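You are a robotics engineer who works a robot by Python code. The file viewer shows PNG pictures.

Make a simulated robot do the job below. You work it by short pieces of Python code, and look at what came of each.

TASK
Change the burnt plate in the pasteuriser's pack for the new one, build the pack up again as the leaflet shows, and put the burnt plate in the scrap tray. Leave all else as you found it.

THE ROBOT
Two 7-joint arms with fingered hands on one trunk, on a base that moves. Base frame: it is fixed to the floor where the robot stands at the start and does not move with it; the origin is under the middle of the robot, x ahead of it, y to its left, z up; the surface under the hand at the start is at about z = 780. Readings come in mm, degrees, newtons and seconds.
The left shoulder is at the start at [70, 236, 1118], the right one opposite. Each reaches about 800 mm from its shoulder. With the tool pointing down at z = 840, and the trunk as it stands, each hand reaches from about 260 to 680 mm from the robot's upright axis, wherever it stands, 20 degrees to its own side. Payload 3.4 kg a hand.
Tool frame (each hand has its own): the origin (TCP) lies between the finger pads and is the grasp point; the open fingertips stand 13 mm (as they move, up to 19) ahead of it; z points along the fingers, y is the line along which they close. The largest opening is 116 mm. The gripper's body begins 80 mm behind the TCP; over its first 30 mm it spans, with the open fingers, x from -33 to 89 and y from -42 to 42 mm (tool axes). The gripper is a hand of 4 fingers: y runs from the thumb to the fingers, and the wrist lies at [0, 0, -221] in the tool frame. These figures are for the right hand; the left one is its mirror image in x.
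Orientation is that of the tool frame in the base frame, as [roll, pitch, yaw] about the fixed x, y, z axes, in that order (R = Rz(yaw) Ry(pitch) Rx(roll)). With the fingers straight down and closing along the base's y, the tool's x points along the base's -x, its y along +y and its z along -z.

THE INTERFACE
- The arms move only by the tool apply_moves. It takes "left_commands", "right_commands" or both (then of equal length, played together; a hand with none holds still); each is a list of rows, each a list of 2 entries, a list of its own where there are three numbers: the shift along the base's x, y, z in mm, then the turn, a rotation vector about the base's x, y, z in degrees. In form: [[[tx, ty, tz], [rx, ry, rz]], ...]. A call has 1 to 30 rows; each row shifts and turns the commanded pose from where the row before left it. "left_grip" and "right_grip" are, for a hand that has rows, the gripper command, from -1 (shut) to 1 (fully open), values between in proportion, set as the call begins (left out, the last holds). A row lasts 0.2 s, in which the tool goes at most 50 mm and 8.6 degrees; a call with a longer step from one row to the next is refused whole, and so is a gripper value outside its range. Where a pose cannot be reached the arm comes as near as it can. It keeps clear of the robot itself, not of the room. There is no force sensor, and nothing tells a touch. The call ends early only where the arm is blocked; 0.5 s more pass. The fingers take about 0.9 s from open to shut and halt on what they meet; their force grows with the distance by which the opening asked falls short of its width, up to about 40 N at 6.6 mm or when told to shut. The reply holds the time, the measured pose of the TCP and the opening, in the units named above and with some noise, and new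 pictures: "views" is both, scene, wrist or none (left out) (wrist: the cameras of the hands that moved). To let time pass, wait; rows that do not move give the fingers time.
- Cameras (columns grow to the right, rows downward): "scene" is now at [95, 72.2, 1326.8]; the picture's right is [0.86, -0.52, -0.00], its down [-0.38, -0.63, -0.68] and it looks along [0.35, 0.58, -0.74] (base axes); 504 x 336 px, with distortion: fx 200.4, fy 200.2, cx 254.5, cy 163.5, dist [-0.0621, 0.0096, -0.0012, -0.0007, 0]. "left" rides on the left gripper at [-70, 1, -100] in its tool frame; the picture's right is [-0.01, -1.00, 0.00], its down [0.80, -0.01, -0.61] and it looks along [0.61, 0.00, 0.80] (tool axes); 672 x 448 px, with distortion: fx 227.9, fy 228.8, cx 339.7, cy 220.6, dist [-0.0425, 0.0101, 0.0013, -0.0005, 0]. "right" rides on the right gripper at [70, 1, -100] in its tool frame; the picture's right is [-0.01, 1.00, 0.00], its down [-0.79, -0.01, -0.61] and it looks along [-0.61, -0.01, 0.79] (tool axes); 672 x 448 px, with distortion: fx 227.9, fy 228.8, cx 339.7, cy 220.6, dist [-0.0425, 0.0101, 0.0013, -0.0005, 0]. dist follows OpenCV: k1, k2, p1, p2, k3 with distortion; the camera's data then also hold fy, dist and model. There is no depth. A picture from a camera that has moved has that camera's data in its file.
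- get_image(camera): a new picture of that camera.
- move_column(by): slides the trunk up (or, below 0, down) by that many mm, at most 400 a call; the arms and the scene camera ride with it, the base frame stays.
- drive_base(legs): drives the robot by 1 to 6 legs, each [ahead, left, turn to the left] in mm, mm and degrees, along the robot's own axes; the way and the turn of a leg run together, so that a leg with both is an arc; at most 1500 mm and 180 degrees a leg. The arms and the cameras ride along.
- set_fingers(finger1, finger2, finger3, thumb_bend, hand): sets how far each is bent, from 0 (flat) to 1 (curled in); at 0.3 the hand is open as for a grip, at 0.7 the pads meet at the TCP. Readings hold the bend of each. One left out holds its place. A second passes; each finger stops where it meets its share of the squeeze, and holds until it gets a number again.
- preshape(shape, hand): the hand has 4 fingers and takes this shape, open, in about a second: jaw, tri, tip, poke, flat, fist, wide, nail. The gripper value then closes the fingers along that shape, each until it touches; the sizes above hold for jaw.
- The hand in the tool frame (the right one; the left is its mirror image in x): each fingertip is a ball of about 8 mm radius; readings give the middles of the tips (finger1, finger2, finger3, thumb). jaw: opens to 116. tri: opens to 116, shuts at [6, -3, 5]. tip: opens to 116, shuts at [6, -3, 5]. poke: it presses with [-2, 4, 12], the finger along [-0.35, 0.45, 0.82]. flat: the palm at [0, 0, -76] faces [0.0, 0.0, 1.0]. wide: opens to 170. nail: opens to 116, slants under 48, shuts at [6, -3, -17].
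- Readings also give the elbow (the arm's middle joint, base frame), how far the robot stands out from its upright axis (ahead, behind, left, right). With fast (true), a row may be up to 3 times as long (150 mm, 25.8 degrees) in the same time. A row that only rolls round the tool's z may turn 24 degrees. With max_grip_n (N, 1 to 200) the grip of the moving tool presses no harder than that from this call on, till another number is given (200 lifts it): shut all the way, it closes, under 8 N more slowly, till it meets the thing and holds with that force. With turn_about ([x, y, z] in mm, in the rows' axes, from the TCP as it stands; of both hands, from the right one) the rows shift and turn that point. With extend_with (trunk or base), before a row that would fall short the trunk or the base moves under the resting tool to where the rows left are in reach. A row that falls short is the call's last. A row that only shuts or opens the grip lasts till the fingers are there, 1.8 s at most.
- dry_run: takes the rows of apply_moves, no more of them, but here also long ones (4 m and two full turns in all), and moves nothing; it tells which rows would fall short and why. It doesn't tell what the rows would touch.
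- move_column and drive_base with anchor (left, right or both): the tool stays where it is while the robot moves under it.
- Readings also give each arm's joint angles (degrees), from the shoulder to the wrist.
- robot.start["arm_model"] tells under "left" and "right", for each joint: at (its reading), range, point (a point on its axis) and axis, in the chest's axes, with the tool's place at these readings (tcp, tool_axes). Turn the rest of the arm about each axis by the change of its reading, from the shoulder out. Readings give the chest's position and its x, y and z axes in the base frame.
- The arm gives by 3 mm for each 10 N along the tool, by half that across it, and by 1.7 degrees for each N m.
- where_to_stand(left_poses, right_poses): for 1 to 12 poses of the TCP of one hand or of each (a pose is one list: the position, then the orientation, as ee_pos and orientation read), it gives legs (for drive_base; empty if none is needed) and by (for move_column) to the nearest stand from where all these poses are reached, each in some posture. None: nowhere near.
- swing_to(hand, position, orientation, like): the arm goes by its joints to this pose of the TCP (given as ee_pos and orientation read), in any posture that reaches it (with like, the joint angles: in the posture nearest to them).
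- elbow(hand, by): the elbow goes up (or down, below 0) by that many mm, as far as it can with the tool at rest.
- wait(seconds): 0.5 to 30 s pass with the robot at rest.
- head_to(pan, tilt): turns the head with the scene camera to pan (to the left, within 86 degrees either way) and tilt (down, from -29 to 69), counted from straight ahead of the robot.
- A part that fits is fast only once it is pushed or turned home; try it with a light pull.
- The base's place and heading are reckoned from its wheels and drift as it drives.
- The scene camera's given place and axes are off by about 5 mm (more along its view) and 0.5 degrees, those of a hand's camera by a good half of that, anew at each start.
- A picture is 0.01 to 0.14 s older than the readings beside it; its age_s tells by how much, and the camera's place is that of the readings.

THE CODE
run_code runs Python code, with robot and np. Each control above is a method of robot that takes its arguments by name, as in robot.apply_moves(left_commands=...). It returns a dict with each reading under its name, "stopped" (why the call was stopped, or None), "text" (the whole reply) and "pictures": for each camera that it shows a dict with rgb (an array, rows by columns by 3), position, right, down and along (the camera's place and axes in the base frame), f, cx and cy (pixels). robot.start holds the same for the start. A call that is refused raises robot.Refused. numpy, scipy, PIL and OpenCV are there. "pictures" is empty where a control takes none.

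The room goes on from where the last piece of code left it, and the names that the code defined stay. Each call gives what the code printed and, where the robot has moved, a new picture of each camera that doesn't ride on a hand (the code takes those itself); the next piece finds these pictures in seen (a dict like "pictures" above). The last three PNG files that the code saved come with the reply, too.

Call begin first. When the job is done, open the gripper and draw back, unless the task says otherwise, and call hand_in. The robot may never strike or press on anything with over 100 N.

Request:
begin()

```text
The code runs in /workdir/runs/start0.
time: 0.0
left_ee_pos: [319.5, 340.1, 1070.1]
left_orientation: [-180.0, -0.2, 179.9]
left_grip_width: 115.8
left_shape: jaw
left_bend: [0.3, 0.3, 0.3, 0.3]
left_fingertips: [[-18.9, 66.0, 5.0], [19.5, 66.4, 4.4], [19.1, -65.1, 5.3], [-18.9, -65.7, 4.7]]
left_joint angles: [8.0, 100.0, 23.8, 124.7, -62.4, 109.2, -49.1]
left_elbow: [87.5, 502.5, 1181.9]
right_ee_pos: [342.8, 57.7, 1076.4]
right_orientation: [-179.9, -0.1, -179.9]
right_grip_width: 116.0
right_shape: jaw
right_bend: [0.3, 0.3, 0.3, 0.3]
right_fingertips: [[19.3, 66.1, 5.3], [-18.5, 66.2, 5.0], [-19.0, -65.7, 4.5], [19.2, -65.8, 4.8]]
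right_joint angles: [97.1, 1.7, -64.2, 93.7, 99.5, -115.2, 5.7]
right_elbow: [339.2, -219.8, 1164.5]
trunk travel left (down, up): [-625.0, 315.0]
robot x, y, heading: [-2.3, -1.3, 0.1]
stands out: [416.0, 263.0, 576.0, 298.0]
chest position: [1.6, 2.1, 1117.7]
chest axes: [[1.0, 0.0, -0.0021], [0.0, 1.0, -0.0016], [0.0021, 0.0016, 1.0]]
head pan, tilt: [58.9, 47.2]
at 0 s; pictures: scene
```

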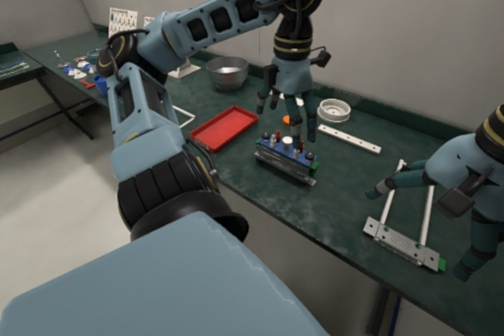

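```python
from PIL import Image
import cv2, json
def save(p,name,scale=2):
    im=Image.fromarray(p['rgb']); im=im.resize((im.width*scale,im.height*scale),Image.LANCZOS); im.save(name)
print(robot.start.keys())
print(robot.start['arm_model'])
P={}
for c in ['scene','left','right']:
    r=robot.get_image(camera=c); P[c]=r['pictures'][c]; save(P[c],c+'.png', 3 if c=='scene' else 2)
    print({k:v for k,v in P[c].items() if k!='rgb'})
```

```text
dict_keys(['stopped', 'text', 'time', 'left_ee_pos', 'left_orientation', 'left_grip_width', 'left_shape', 'left_bend', 'left_fingertips', 'left_joint angles', 'left_elbow', 'right_ee_pos', 'right_orientation', 'right_grip_width', 'right_shape', 'right_bend', 'right_fingertips', 'right_joint angles', 'right_elbow', 'trunk travel left (down, up)', 'robot x, y, heading', 'stands out', 'chest position', 'chest axes', 'head pan, tilt', 'pictures', 'arm_model'])
{'left': {'at': [7.96, 100.05, 23.82, 124.68, -62.41, 109.23, -49.13], 'range': [[-66.0, 170.0], [-23.0, 147.0], [-147.0, 147.0], [2.0, 144.0], [-164.0, 164.0], [-115.0, 115.0], [-172.0, 172.0]], 'point': [[67.7, 167.4, 0.5], [67.7, 234.3, 0.6], [65.7, 315.1, 14.9], [85.4, 501.5, 63.2], [167.9, 463.4, 107.9], [315.0, 335.7, 176.1], [315.2, 335.9, 121.1]], 'axis': [[0.0, -1.0, -0.0016], [0.9901, -0.0002, 0.1405], [0.0245, -0.9844, -0.1743], [0.5264, 0.1609, -0.8349], [-0.7129, 0.6187, -0.3302], [0.6545, 0.7561, 0.0037], [-0.0031, -0.0022, 1.0]], 'slides': [False, False, False, False, False, False, False], 'tcp': [315.7, 336.2, -45.3], 'tool_axes': [[-1.0, 0.0001, -0.0031], [0.0001, 1.0, 0.0022], [0.0031, 0.0022, -1.0]]}, 'right': {'at': [97.05, 1.69, -64.22, 93.7, 99.5, -115.2, 5.75], 'range': [[-66.0, 170.0], [-23.0, 147.0], [-147.0, 147.0], [2.0, 144.0], [-164.0, 164.0], [-115.0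, 115.0], [-172.0, 172.0]], 'point': [[67.7, -171.0, 0.0], [67.7, -237.9, -0.2], [149.1, -240.3, 10.1], [338.1, -220.2, 46.5], [357.5, -132.0, 92.3], [338.6, 53.6, 180.5], [338.7, 53.7, 125.5]], 'axis': [[0.0, -1.0, -0.0016], [0.1248, 0.0016, -0.9922], [0.9918, -0.0297, 0.1247], [-0.1251, -0.4362, 0.8911], [-0.0919, 0.8994, 0.4273], [0.995, 0.1, 0.0034], [0.0032, 0.0021, -1.0]], 'slides': [False, False, False, False, False, False, False], 'tcp': [339.3, 54.0, -40.9], 'tool_axes': [[-1.0, 0.0001, -0.0032], [0.0001, 1.0, 0.0021], [0.0032, 0.0021, -1.0]]}}
{'position': array([  95. ,   72.2, 1326.8]), 'right': array([ 0.8566, -0.5159, -0.0009]), 'down': array([-0.3802, -0.63  , -0.6771]), 'along': array([ 0.3488,  0.5804, -0.7359]), 'f': 200.4, 'cx': 254.5, 'cy': 163.5, 'fy': 200.2, 'dist': array([-0.0621,  0.0096, -0.0012, -0.0007,  0.    ]), 'model': 'radial', 'age_s': 0.037}
{'position': array([ 390.6,  340.2, 1170.2]), 'right': array([ 0.0079, -1.    ,  0.002 ]), 'down': array([-0.7949, -0.0051,  0.6067]), 'along': array([-0.6066, -0.0064, -0.795 ]), 'f': 227.9, 'cx': 339.7, 'cy': 220.6, 'fy': 228.8, 'dist': array([-0.0425,  0.0101,  0.0013, -0.0005,  0.    ]), 'model': 'radial', 'age_s': 0.03}
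{'position': array([ 274.6,   57.5, 1176.2]), 'right': array([ 0.0096,  1.    , -0.0024]), 'down': array([ 0.795 , -0.0062,  0.6065]), 'along': array([ 0.6065, -0.0078, -0.7951]), 'f': 227.9, 'cx': 339.7, 'cy': 220.6, 'fy': 228.8, 'dist': array([-0.0425,  0.0101,  0.0013, -0.0005,  0.    ]), 'model': 'radial', 'age_s': 0.029}
at 0 s; pictures: scene.png, left.png, right.png
```

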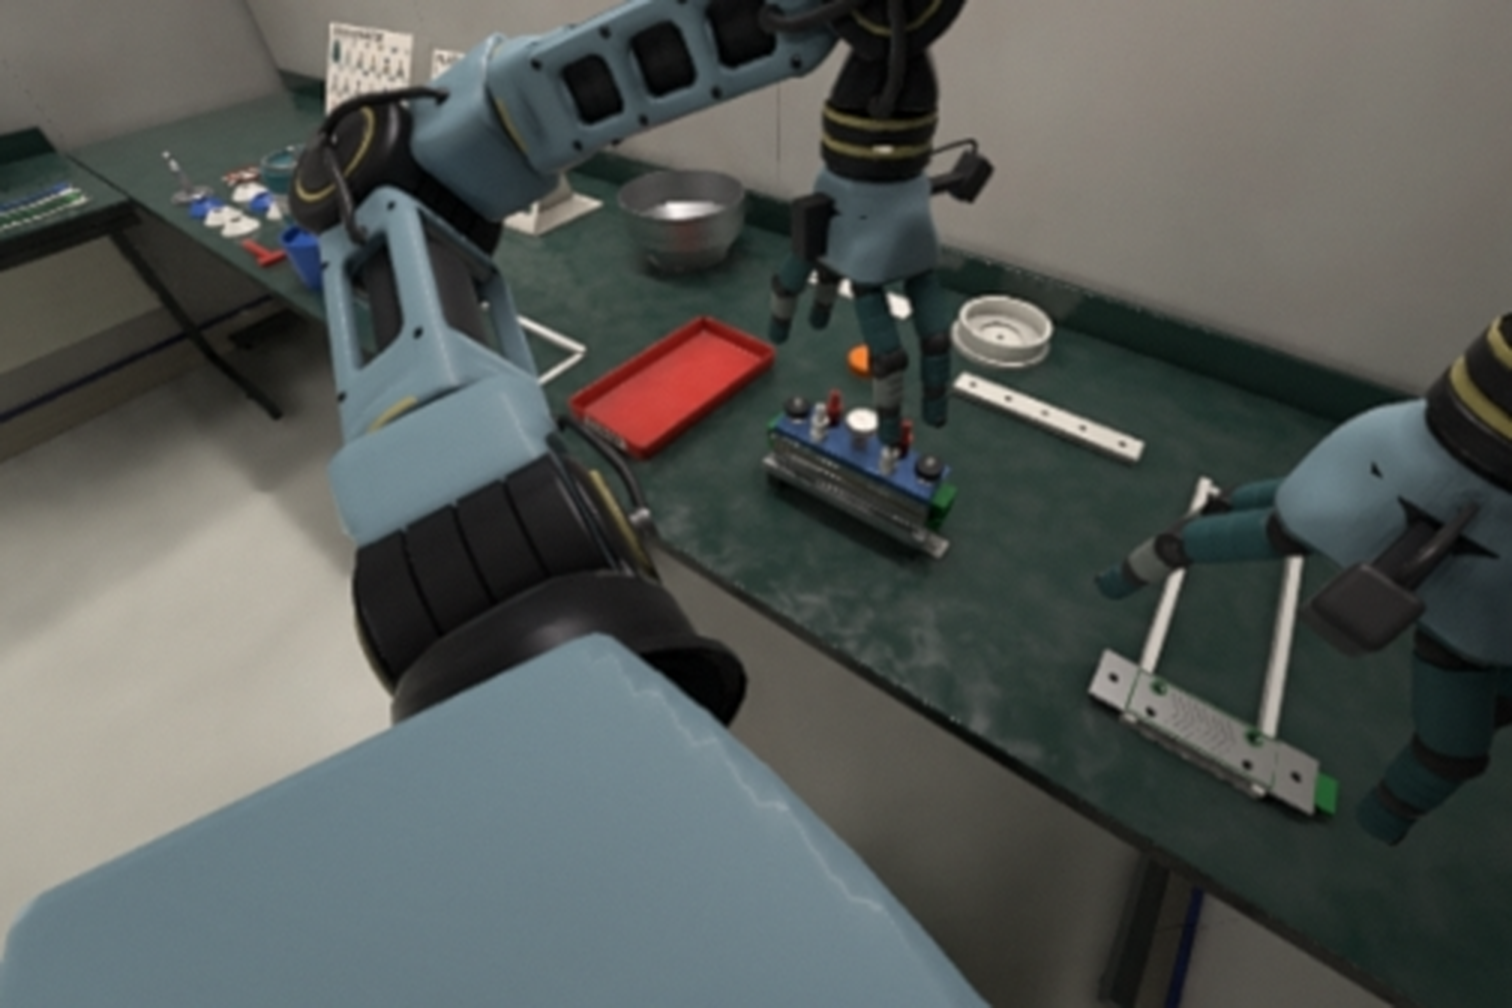

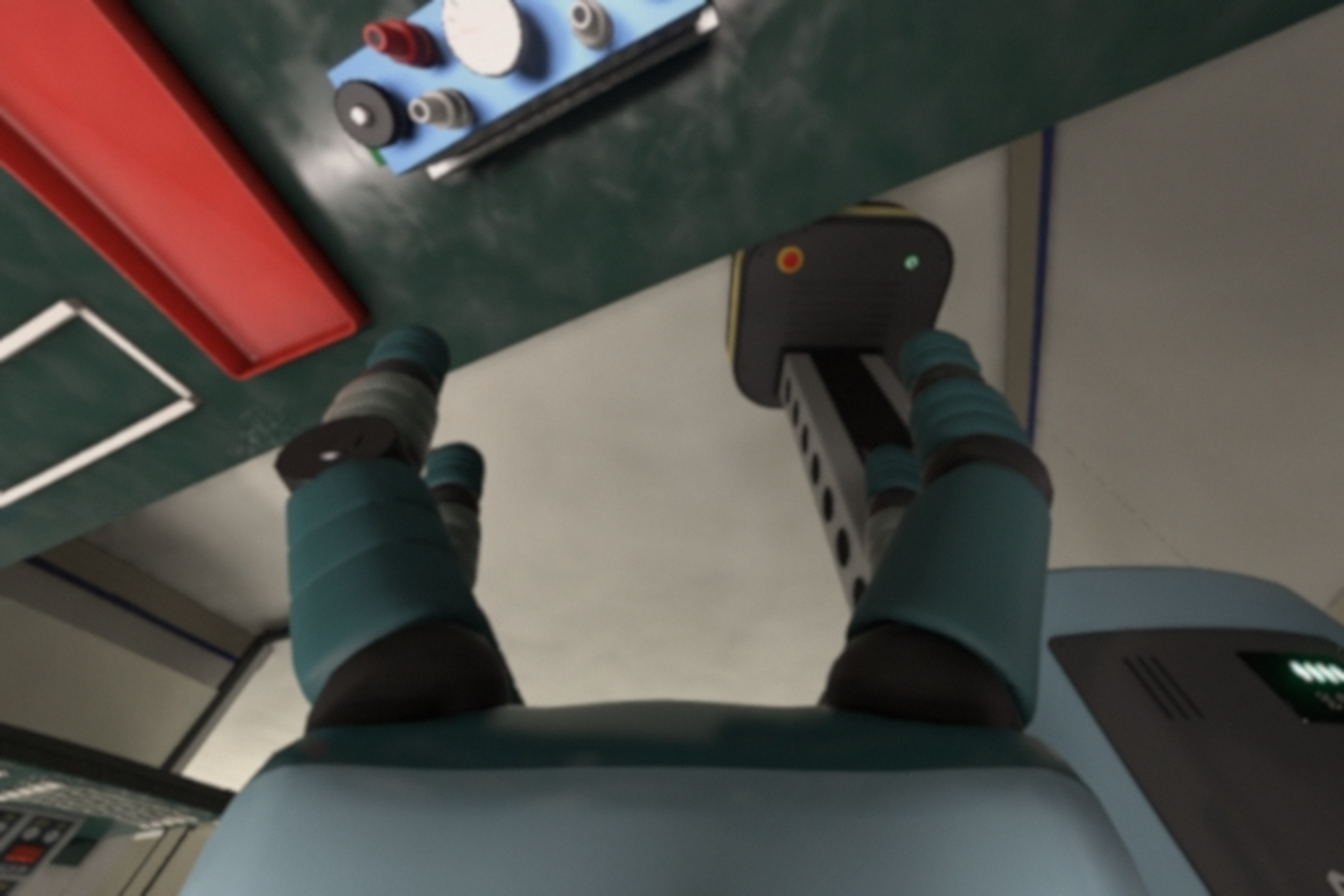

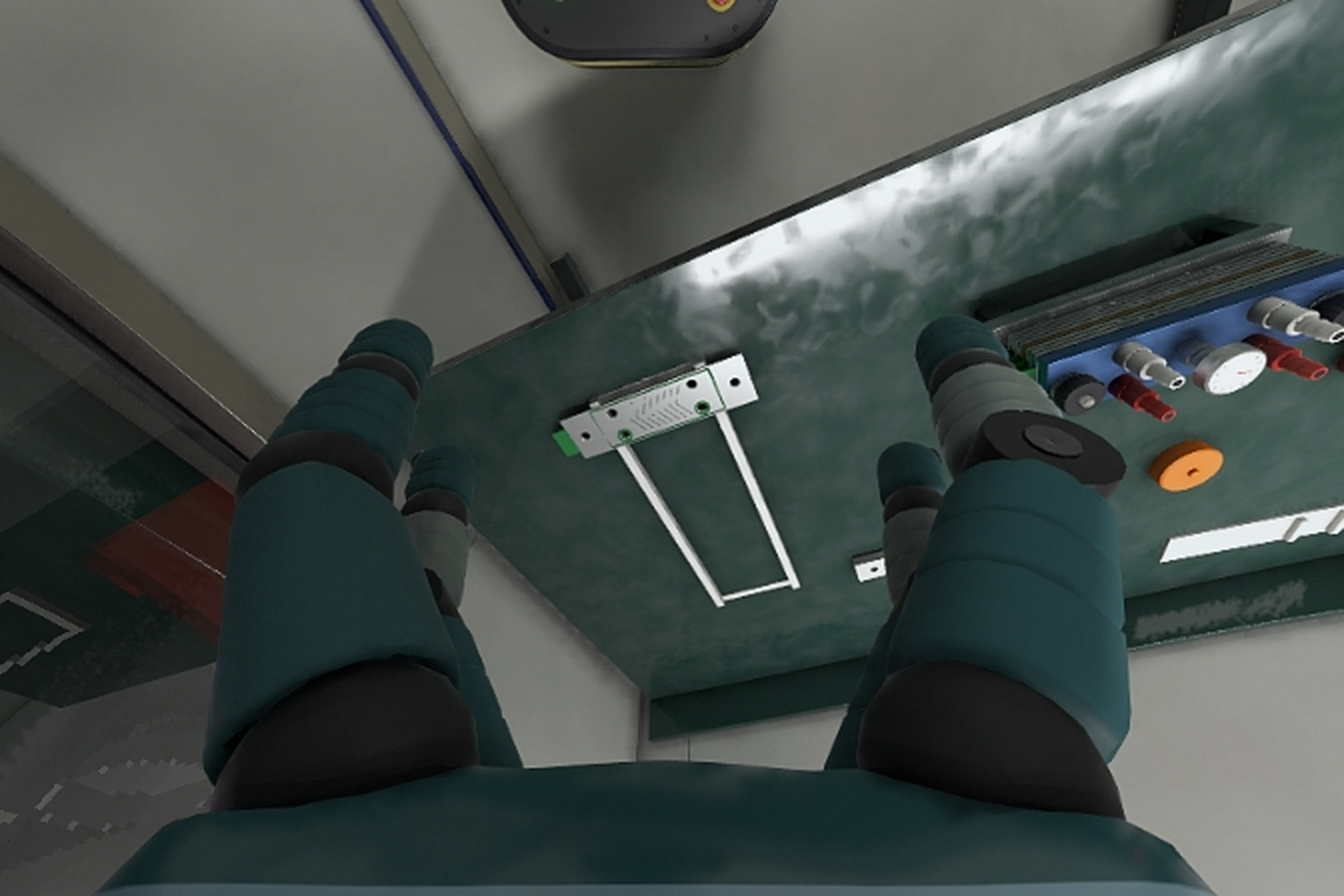

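```python
from scipy.spatial.transform import Rotation as Rot
import time
def Kmat(p): return np.array([[p['f'],0,p['cx']],[0,p.get('fy',p['f']),p['cy']],[0,0,1.]])
def Rcam(p): return np.array([p['right'],p['down'],p['along']]).T
def ray(p,u,v):
    xy=cv2.undistortPointsIter(np.array([[[u,v]]],float),Kmat(p),np.array(p['dist'],float),None,None,(3,100,1e-9))[0,0]
    d=Rcam(p)@np.array([xy[0],xy[1],1]); return d/np.linalg.norm(d)
def hit(p,u,v,z):
    d=ray(p,u,v); t=(z-p['position'][2])/d[2]; return p['position']+t*d
def proj(p,X):
    X=np.atleast_2d(np.array(X,float)); Xc=(X-p['position'])@Rcam(p)
    uv,_=cv2.projectPoints(Xc,np.zeros(3),np.zeros(3),Kmat(p),np.array(p['dist'],float)); return uv[:,0,:]
def tri(obs):
    A=np.zeros((3,3));b=np.zeros(3)
    for p,u,v in obs:
        d=ray(p,u,v);M=np.eye(3)-np.outer(d,d);A+=M;b+=M@p['position']
    X=np.linalg.solve(A,b)
    return X,[np.round(proj(p,X)[0]-[u,v],1) for p,u,v in obs]
np.set_printoptions(precision=1,suppress=True)
p=P['scene']
for n,(u,v) in dict(edge1=(660,545),edge2=(1400,1000),back1=(600,175),back2=(1400,420),packL=(765,465),packR=(945,555),newL=(1092,690),newR=(1315,812),tray1=(572,405),tray2=(640,455),tray3=(775,355),tray4=(705,320),bowl=(690,265),leaf=(370,115)).items():
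    print(n,hit(p,u/3,v/3,780))
for i,(pan,tilt) in enumerate([(0,45),(60,20),(85,20)]):
    r=robot.head_to(pan=pan,tilt=tilt); save(r['pictures']['scene'],f'h{i}.png',3); P[f'h{i}']=r['pictures']['scene']
```

```text
edge1 [209.1 491.9 780. ]
edge2 [ 491.  -173.3  780. ]
back1 [ 556.5 1626.5  780. ]
back2 [1240.3  133.6  780. ]
packL [378.8 540.7 780. ]
packR [478.8 312.2 780. ]
newL [490.5 114.7 780. ]
newR [567.4 -68.6 780. ]
tray1 [205.1 787.9 780. ]
tray2 [248.2 641.2 780. ]
tray3 [518.4 741.1 780. ]
tray4 [471.3 888.7 780. ]
bowl [ 536.5 1078.4  780. ]
leaf [ 114.8 2587.3  780. ]
at 5 s; pictures: scene, h0.png, h1.png, h2.png
```

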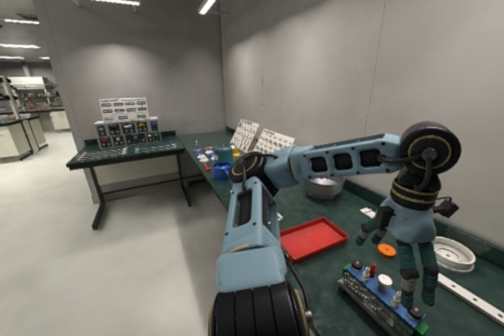

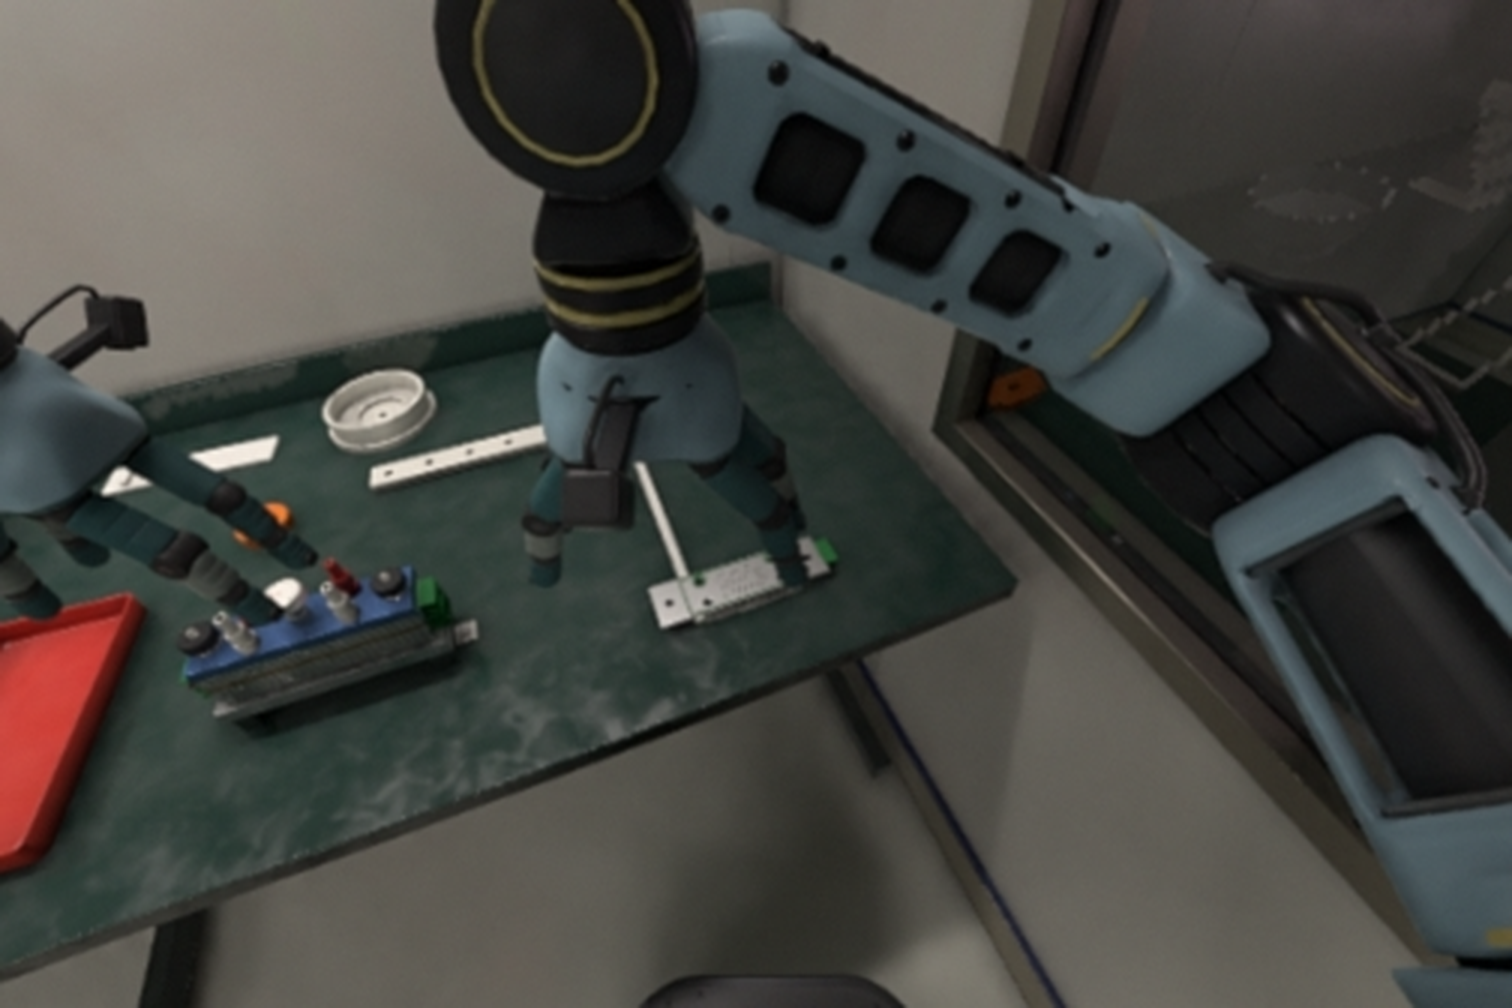

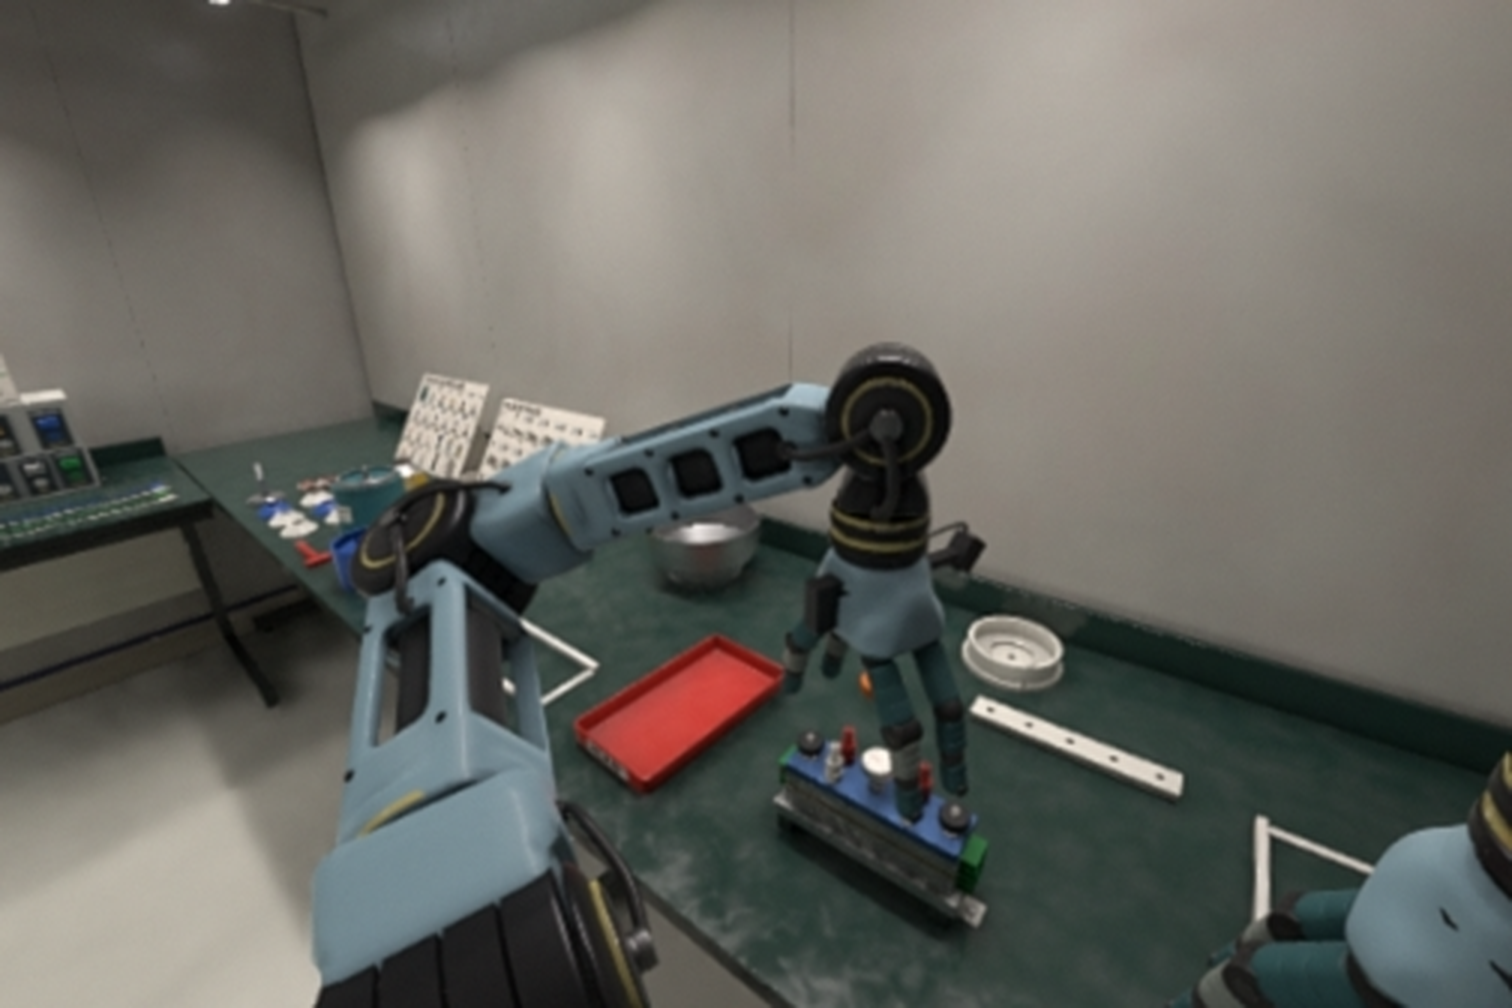

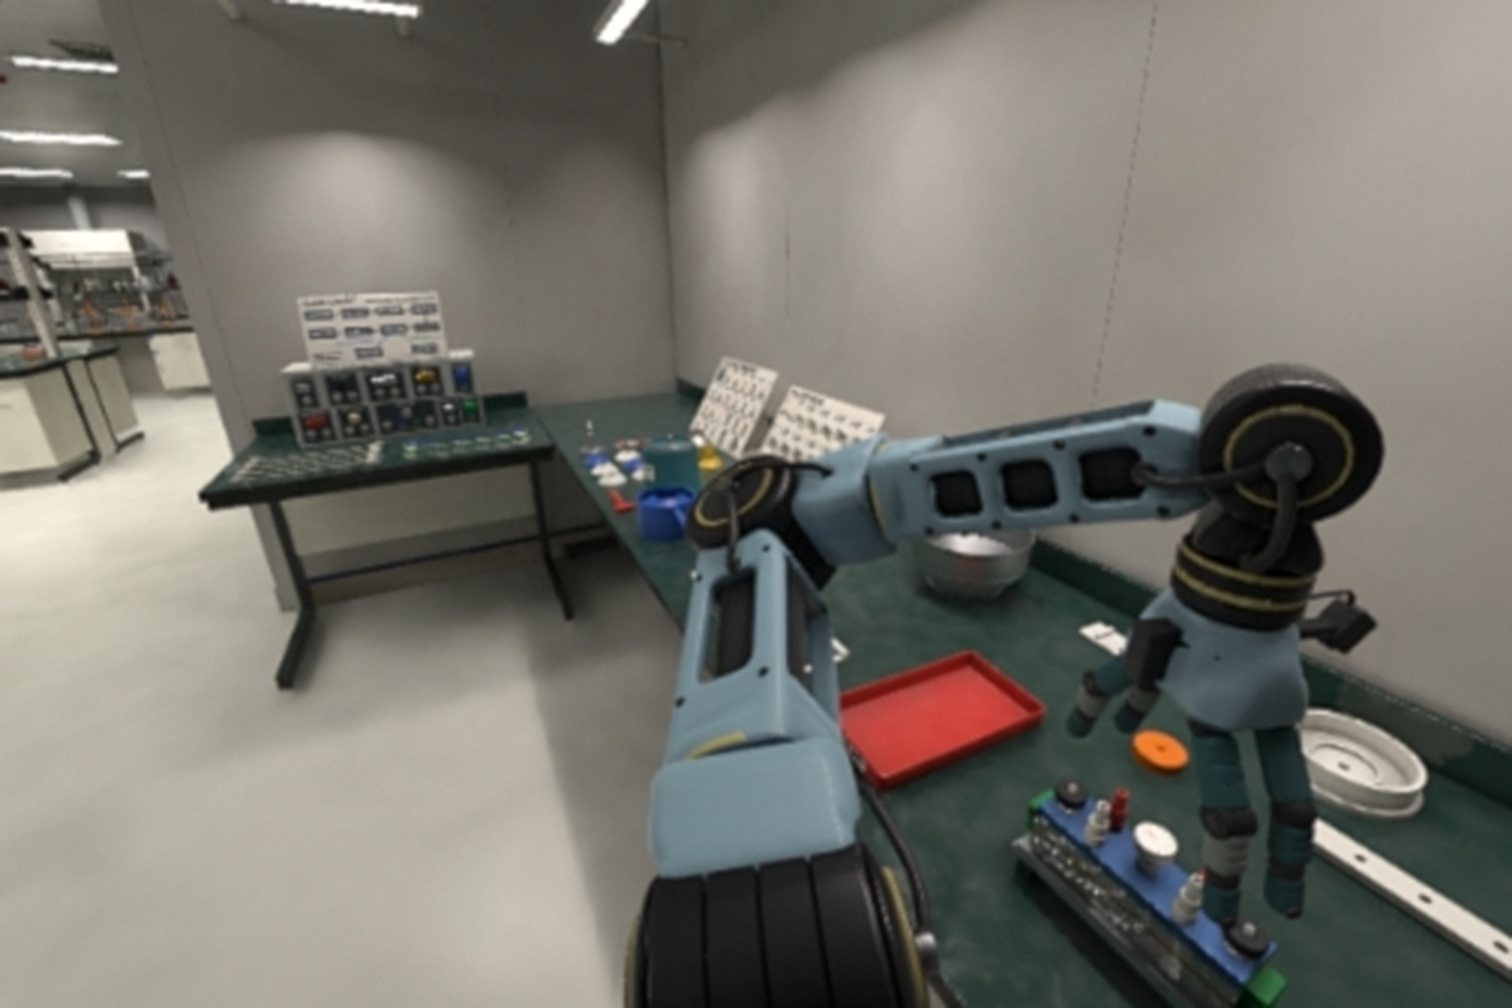

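```python
robot.head_to(pan=45,tilt=30)
r=robot.drive_base(legs=[[-30,0,23],[0,900,0]])
print(r['text'])
save(r['pictures']['scene'],'h0.png',3); P['d1']=r['pictures']['scene']
```

```text
time: 12.5
left_ee_pos: [-221.3, 1245.7, 1071.0]
left_orientation: [-179.8, -0.1, -156.9]
left_grip_width: 115.8
left_shape: jaw
left_bend: [0.3, 0.3, 0.3, 0.3]
left_fingertips: [[-18.9, 66.0, 5.0], [19.5, 66.4, 4.4], [19.1, -65.1, 5.3], [-18.9, -65.7, 4.7]]
left_joint angles: [7.8, 100.3, 23.9, 124.7, -62.2, 109.0, -49.1]
left_elbow: [-498.6, 1303.6, 1181.8]
right_ee_pos: [-89.4, 993.6, 1075.9]
right_orientation: [-179.8, -0.1, -157.0]
right_grip_width: 116.0
right_shape: jaw
right_bend: [0.3, 0.3, 0.3, 0.3]
right_fingertips: [[19.3, 66.1, 5.3], [-18.5, 66.2, 5.0], [-19.0, -65.7, 4.5], [19.2, -65.8, 4.8]]
right_joint angles: [97.0, 1.9, -64.2, 93.9, 99.6, -115.3, 5.8]
right_elbow: [16.9, 738.9, 1162.7]
trunk travel left (down, up): [-625.0, 315.0]
robot x, y, heading: [-379.9, 806.1, 22.9]
stands out: [416.0, 263.0, 577.0, 297.0]
chest position: [-380.5, 809.4, 1117.1]
chest axes: [[0.9195, 0.3932, -0.0021], [-0.3932, 0.9195, -0.0028], [0.0008, 0.0034, 1.0]]
head pan, tilt: [45.0, 30.1]
at 12 s; pictures: scene, h0.png
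```

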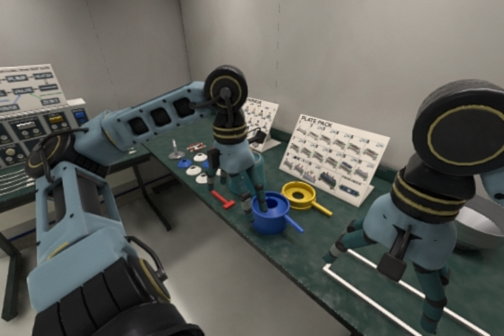

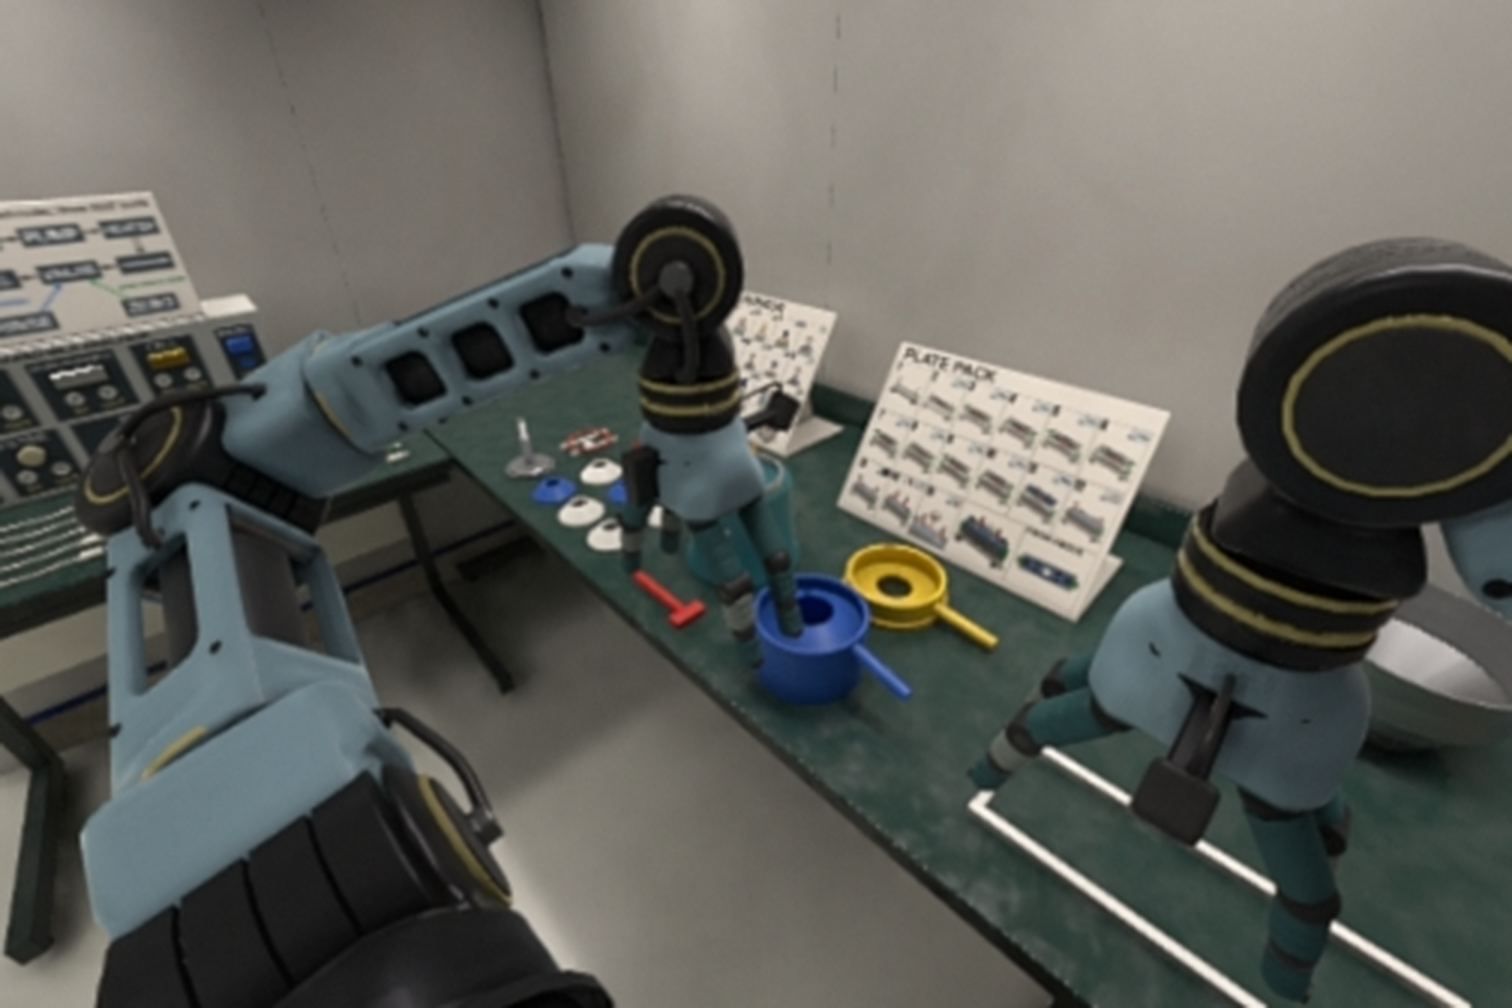

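```python
p=P['d1']
TH=np.radians(23); RB=Rot.from_euler('z',23,degrees=True).as_matrix()
def toB(X): return RB.T@np.array(X,float)
def frB(X): return RB@np.array(X,float)
for n,(u,v) in dict(bl=(838,510),br=(1075,620),blue=(810,690),yel=(895,615),edge=(700,680),edge2=(1050,990),rack=(975,805),bowl=(1440,730)).items():
    print(n,toB(hit(p,u/3,v/3,780)))
print('robot',toB([-379.9,806.1,0]))
X,e=tri([(p,903/3,343/3),(P['h2'],795/3,385/3)]);print(toB(X),e)
X,e=tri([(p,1170/3,412/3),(P['h2'],885/3,415/3)]);print(toB(X),e)
```

```text
bl [ 821.4 1514.6  780. ]
br [ 830.6 1093.8  780. ]
blue [ 476.6 1277.8  780. ]
yel [ 661.5 1282.   780. ]
edge [ 392.2 1384.   780. ]
edge2 [378.3 934.5 780. ]
rack [ 481.3 1059.3  780. ]
bowl [944.  696.2 780. ]
robot [-34.7 890.5   0. ]
[ 954.9 1502.3 1066.1] [array([ 0.3, -1.2]), array([-0.2,  0.7])]
[ 938.7 1086.9 1068.8] [array([ 0.4, -1. ]), array([-0.2,  0.6])]
at 12 s; pictures: none, as the robot has not moved
```

```python
print(toB(hit(P['h2'],205/3,495/3,780)),toB(hit(P['h2'],550/3,448/3,780)),toB(hit(P['h2'],285/3,685/3,0)))
S={}
def upd(r):
    for k,v in r.items():
        if k not in('pictures','text'): S[k]=v
    if r.get('stopped'): print('STOPPED:',r['stopped'])
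    return r
upd(r)
def pose(h): return np.array(S[h+'_ee_pos'],float), Rot.from_euler('xyz',S[h+'_orientation'],degrees=True)
def rows_to(p0,R0,p1,R1,step=40,astep=7):
    d=np.array(p1,float)-p0; rv=(R1*R0.inv()).as_rotvec(degrees=True)
    n=int(max(1,np.ceil(np.linalg.norm(d)/step),np.ceil(np.linalg.norm(rv)/astep)))
    return [[list(d/n),list(rv/n)] for _ in range(n)]
def run(h,rows,**kw):
    for i in range(0,len(rows),30):
        r=upd(robot.apply_moves(**{h+'_commands':rows[i:i+30]},**kw))
        if r['stopped']: break
    return r
def goto(h,p1,R1=None,step=40,astep=7,**kw):
    p0,R0=pose(h)
    if R1 is None: R1=R0
    r=run(h,rows_to(p0,R0,p1,R1,step,astep),**kw)
    p,R=pose(h); e=p-np.array(p1); ea=(R*R1.inv()).as_rotvec(degrees=True)
    if np.linalg.norm(e)>3 or np.linalg.norm(ea)>1.5: print(h,'err',e,ea)
    return r
RDOWN=Rot.from_euler('xyz',[180,0,180],degrees=True)
def Rz(a): return Rot.from_euler('z',a,degrees=True)
def Ry(a): return Rot.from_euler('y',a,degrees=True)
def Rx(a): return Rot.from_euler('x',a,degrees=True)
def RBt(yaw=0,pitch=0): return Rz(23+yaw)*Ry(-pitch)*RDOWN
def snap(c,name=None,scale=2,rot=False):
    p=robot.get_image(camera=c)['pictures'][c]
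    if name:
        P[name]=p
        im=Image.fromarray(p['rgb']); im=im.resize((im.width*scale,im.height*scale),Image.LANCZOS)
        if rot: im=im.rotate(180)
        im.save(name+'.png')
    return p
r=upd(robot.drive_base(legs=[[0,500,0]]))
print(toB(S['robot x, y, heading']),S['robot x, y, heading'])
upd(robot.preshape(shape='wide',hand='right'))
p0,R0=pose('right')
print(robot.dry_run(right_commands=rows_to(p0,R0,frB([700,1300,1030]),RBt(0,45)))['text'])
```

```text
[-618.7 2232.7  780. ] [ 385.6 2245.9  780. ] [-629.4 2383.2    0. ]
[ -42.3 1382.7   23.1] [-579.2, 1256.3, 23.1]
every row is in reach
right fingertips at the last pose, as now bent (base frame): [[78.0, 1546.0, 1027.0], [102.0, 1557.0, 1053.0], [176.0, 1384.0, 1053.0], [151.0, 1373.0, 1027.0]]
at 17 s; pictures: scene
```

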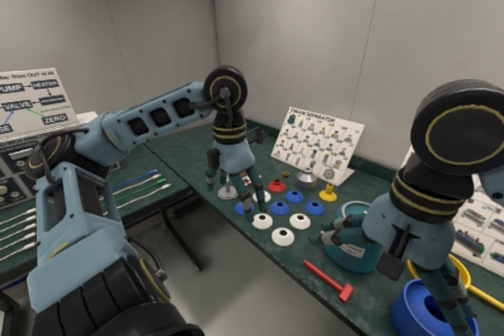

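```python
goto('right',frB([700,1300,1040]),RBt(0,45))
snap('right','lf0',2,rot=True); print(S['right_joint angles'])
```

```text
[98.1, 11.8, -88.6, 53.9, 62.9, -64.4, -42.4]
at 20 s; pictures: scene, lf0.png
```

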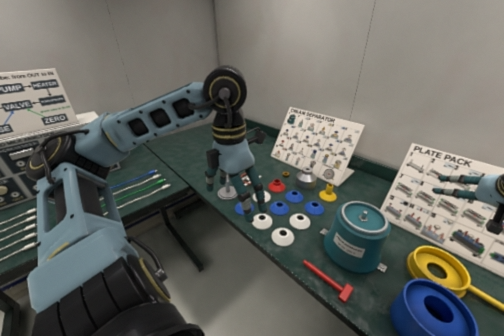

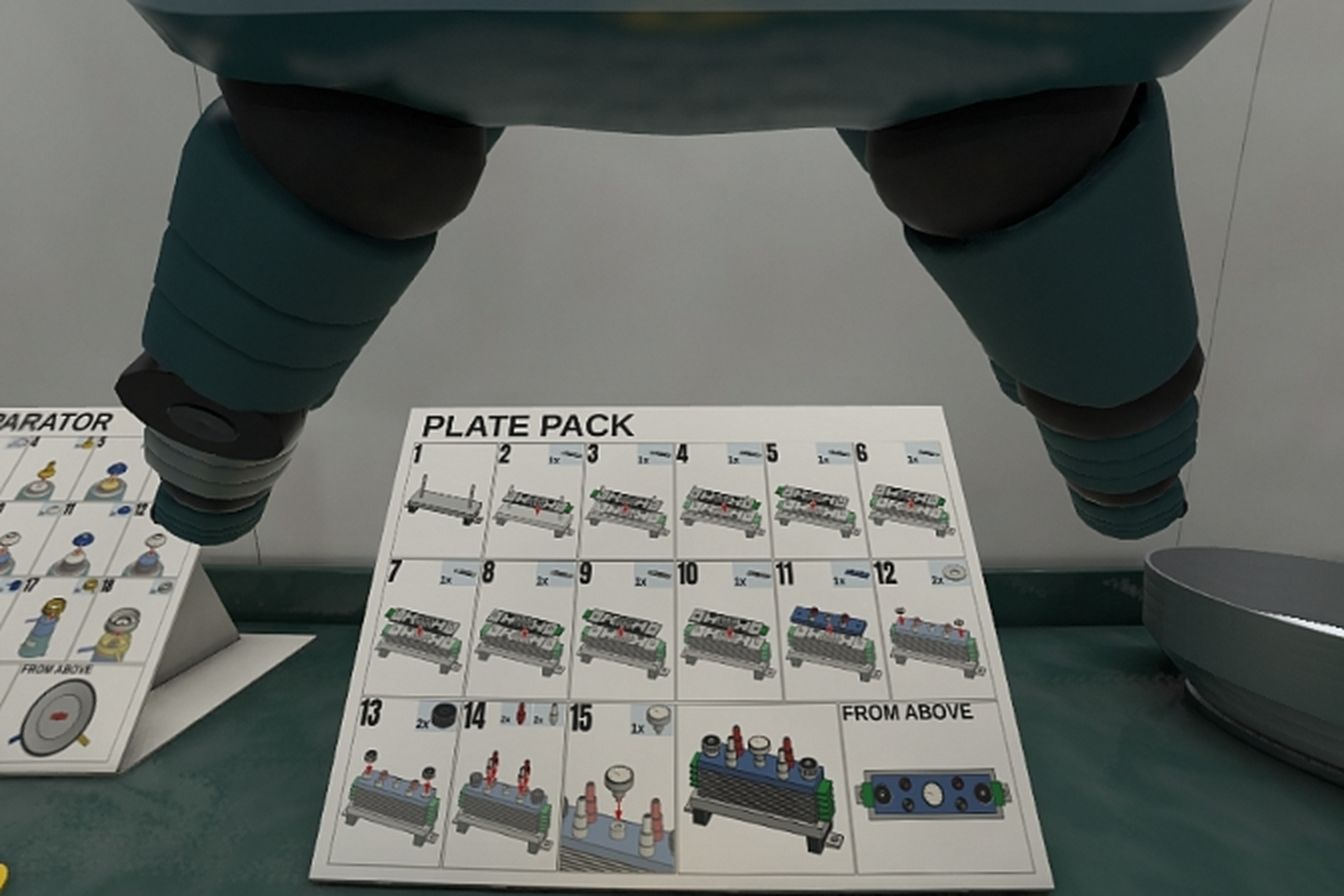

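```python
def un(x,y,s=2): return ((672*s-1-x+0.5)/s-0.5,(448*s-1-y+0.5)/s-0.5)
p=P['lf0']
BL=hit(p,*un(309,880),783);BR=hit(p,*un(1054,888),783);print(toB(BL),toB(BR))
K=Kmat(p);uv=np.array([un(411,408),un(942,406),un(1054,888),un(309,880)])
for H in (280,297,310,320):
    W=np.linalg.norm(BL-BR)
    obj=np.array([[0,0,0],[W,0,0],[W,H,0],[0,H,0]],float)
    ok,rv,tv=cv2.solvePnP(obj,uv,K,p['dist'],flags=cv2.SOLVEPNP_IPPE)
    Rm=cv2.Rodrigues(rv)[0]; X=(Rcam(p)@(Rm@obj.T+tv)).T+p['position']
    print(H,W,np.abs(proj(p,X)-uv).max(),[toB(x) for x in X])
```

```text
[ 798.9 1506.9  783. ] [ 791.3 1078.6  783. ]
280 428.3570058464502 70.79907482758077 [array([ 834.2, 1431.6, 1089.1]), array([ 976.3, 1034.7, 1013.3]), array([ 850.7, 1037.5,  763. ]), array([ 708.6, 1434.4,  838.9])]
297 428.3570058464502 30.775055726173463 [array([ 886.1, 1466.3, 1072.4]), array([ 964.4, 1047.5, 1028.6]), array([ 831.7, 1050.5,  762.9]), array([ 753.5, 1469.3,  806.7])]
310 428.3570058464502 10.736947666619983 [array([ 976. , 1505.1, 1046. ]), array([ 961.8, 1077. , 1048.8]), array([ 777.3, 1081.5,  799.7]), array([ 791.5, 1509.6,  796.9])]
320 428.3570058464502 23.632263991115053 [array([1001.5, 1504. , 1044.1]), array([ 988.4, 1075.8, 1046.4]), array([ 765.8, 1081.5,  816.5]), array([ 779. , 1509.6,  814.3])]
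at 20 s; pictures: none, as the robot has not moved
```

```python
goto('right',frB([770,1300,985]),RBt(0,30))
snap('right','lf1',2,rot=True); print(S['right_joint angles'])
print(toB(P['lf1']['position']),toB(P['lf0']['position']))
```

```text
right err [-39.6 -17.7  34. ] [ 3.8 -8.7 -0. ]
[97.2, -8.4, -85.8, 13.3, 73.0, -60.9, -65.0]
[ 609.8 1298.7 1051.9] [ 581.  1299.2 1062.3]
at 21 s; pictures: scene, lf1.png
```

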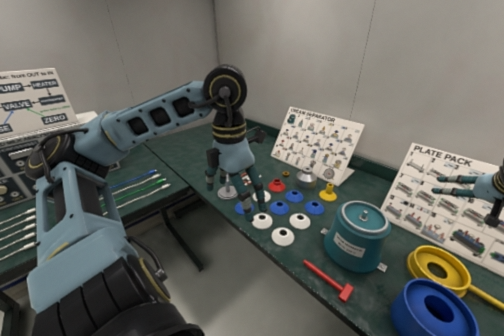

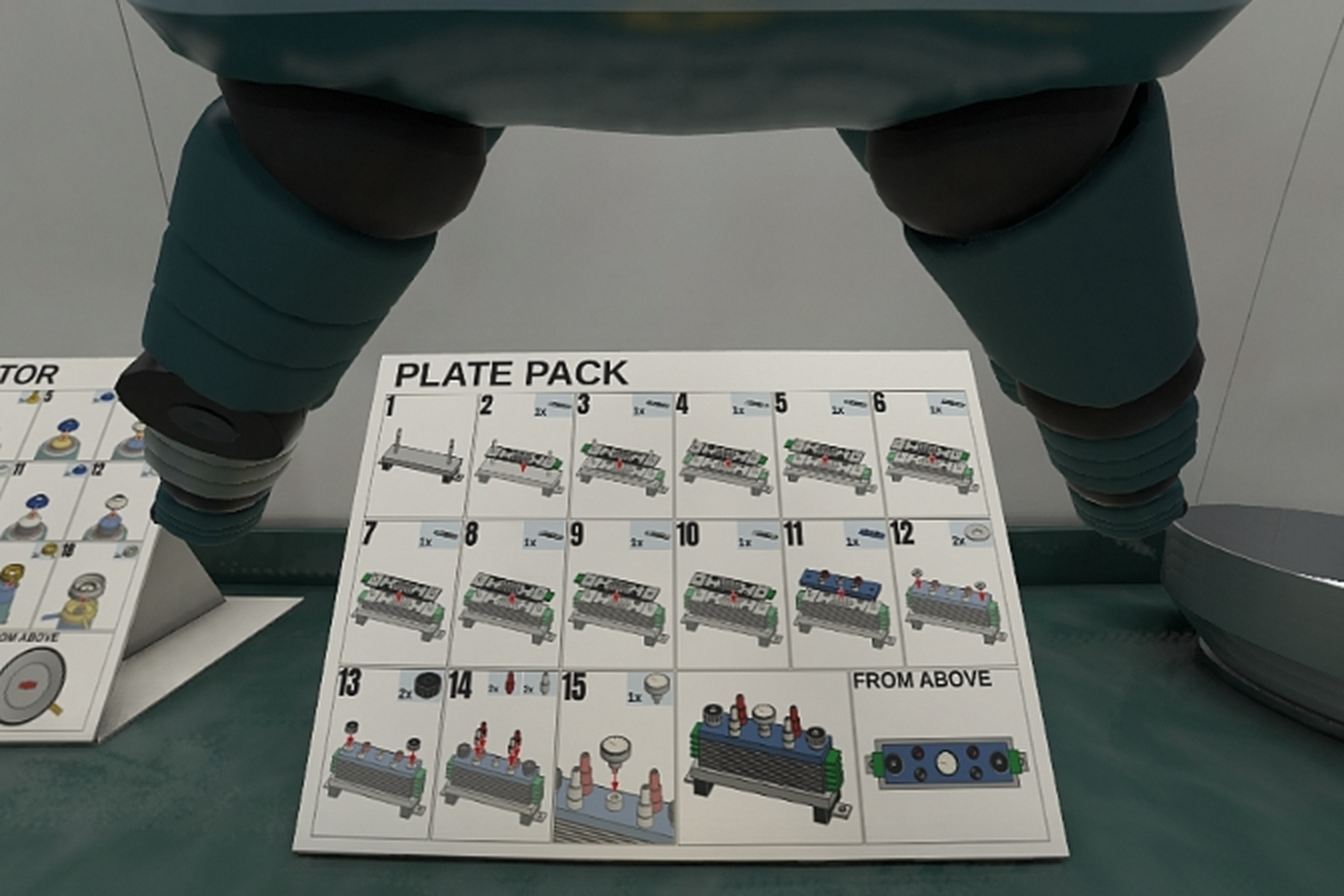

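```python
from scipy.optimize import least_squares
obsL=[(P['lf0'],np.array([un(411,408),un(942,406),un(1054,888),un(309,880)])),(P['lf1'],np.array([un(382,355),un(968,350),un(1069,856),un(293,851)]))]
def corners(x):
    u0,v0,yaw,tilt,W,H=x
    ex=Rz(23+yaw).apply([0,-1,0]); ey=Rz(23+yaw).apply([np.sin(np.radians(tilt)),0,np.cos(np.radians(tilt))])
    o=frB([u0,v0,782]); return np.array([o+H*ey,o+H*ey+W*ex,o+W*ex,o])
f=lambda x: np.concatenate([(proj(p,corners(x))-uv).ravel() for p,uv in obsL])
s=least_squares(f,[800,1500,0,25,430,310]);print(s.x,s.fun);LC=corners(s.x);print([toB(c) for c in LC])
```

```text
[ 799.  1506.6   -1.1   29.5  429.3  306.8] [-0.1 -0.5 -0.2  0.  -1.4 -1.3 -0.4 -0.6  0.5  0.4  0.5  0.   1.1  1.1
  0.1  0.8]
[array([ 950.3, 1503.7, 1048.9]), array([ 942. , 1074.4, 1048.9]), array([ 790.7, 1077.4,  782. ]), array([ 799. , 1506.6,  782. ])]
at 21 s; pictures: none, as the robot has not moved
```

```python
goto('right',frB([600,1300,1040]),RBt(0,23))
upd(robot.drive_base(legs=[[110,60,0]]))
print(toB(S['robot x, y, heading']))
ex=(LC[1]-LC[0])/429.3; ed=(LC[3]-LC[0])/306.8; nn=np.cross(ed,ex); print(toB(nn))
def rect(p,o,ex,ey,x0,x1,y0,y1,s):
    xs=np.arange(x0,x1,1/s);ys=np.arange(y0,y1,1/s)
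    X=o+xs[None,:,None]*ex+ys[:,None,None]*ey
    uv=proj(p,X.reshape(-1,3)).reshape(len(ys),len(xs),2).astype(np.float32)
    return cv2.remap(p['rgb'],uv[...,0],uv[...,1],cv2.INTER_CUBIC)
def leafshot(x,y,name,d=180):
    Rt=RBt(-1,23); cam=LC[0]+x*ex+y*ed+d*nn
    goto('right',cam-Rt.apply([70,1,-100]),Rt)
    p=snap('right'); P[name]=p
    Image.fromarray(rect(p,LC[0],ex,ed,x-125,x+125,y-45,y+135,6)).save(name+'.png')
leafshot(110,70,'la'); leafshot(320,70,'lb')
```

```text
[  66.2 1438.    22.4]
[-0.9  0.   0.5]
right err [-77.9 -55.1  14.4] [-0.   0.1  0.6]
right err [-148.4  129.8   14.1] [-0.   0.1  0.6]
at 27 s; pictures: scene, la.png, lb.png
```

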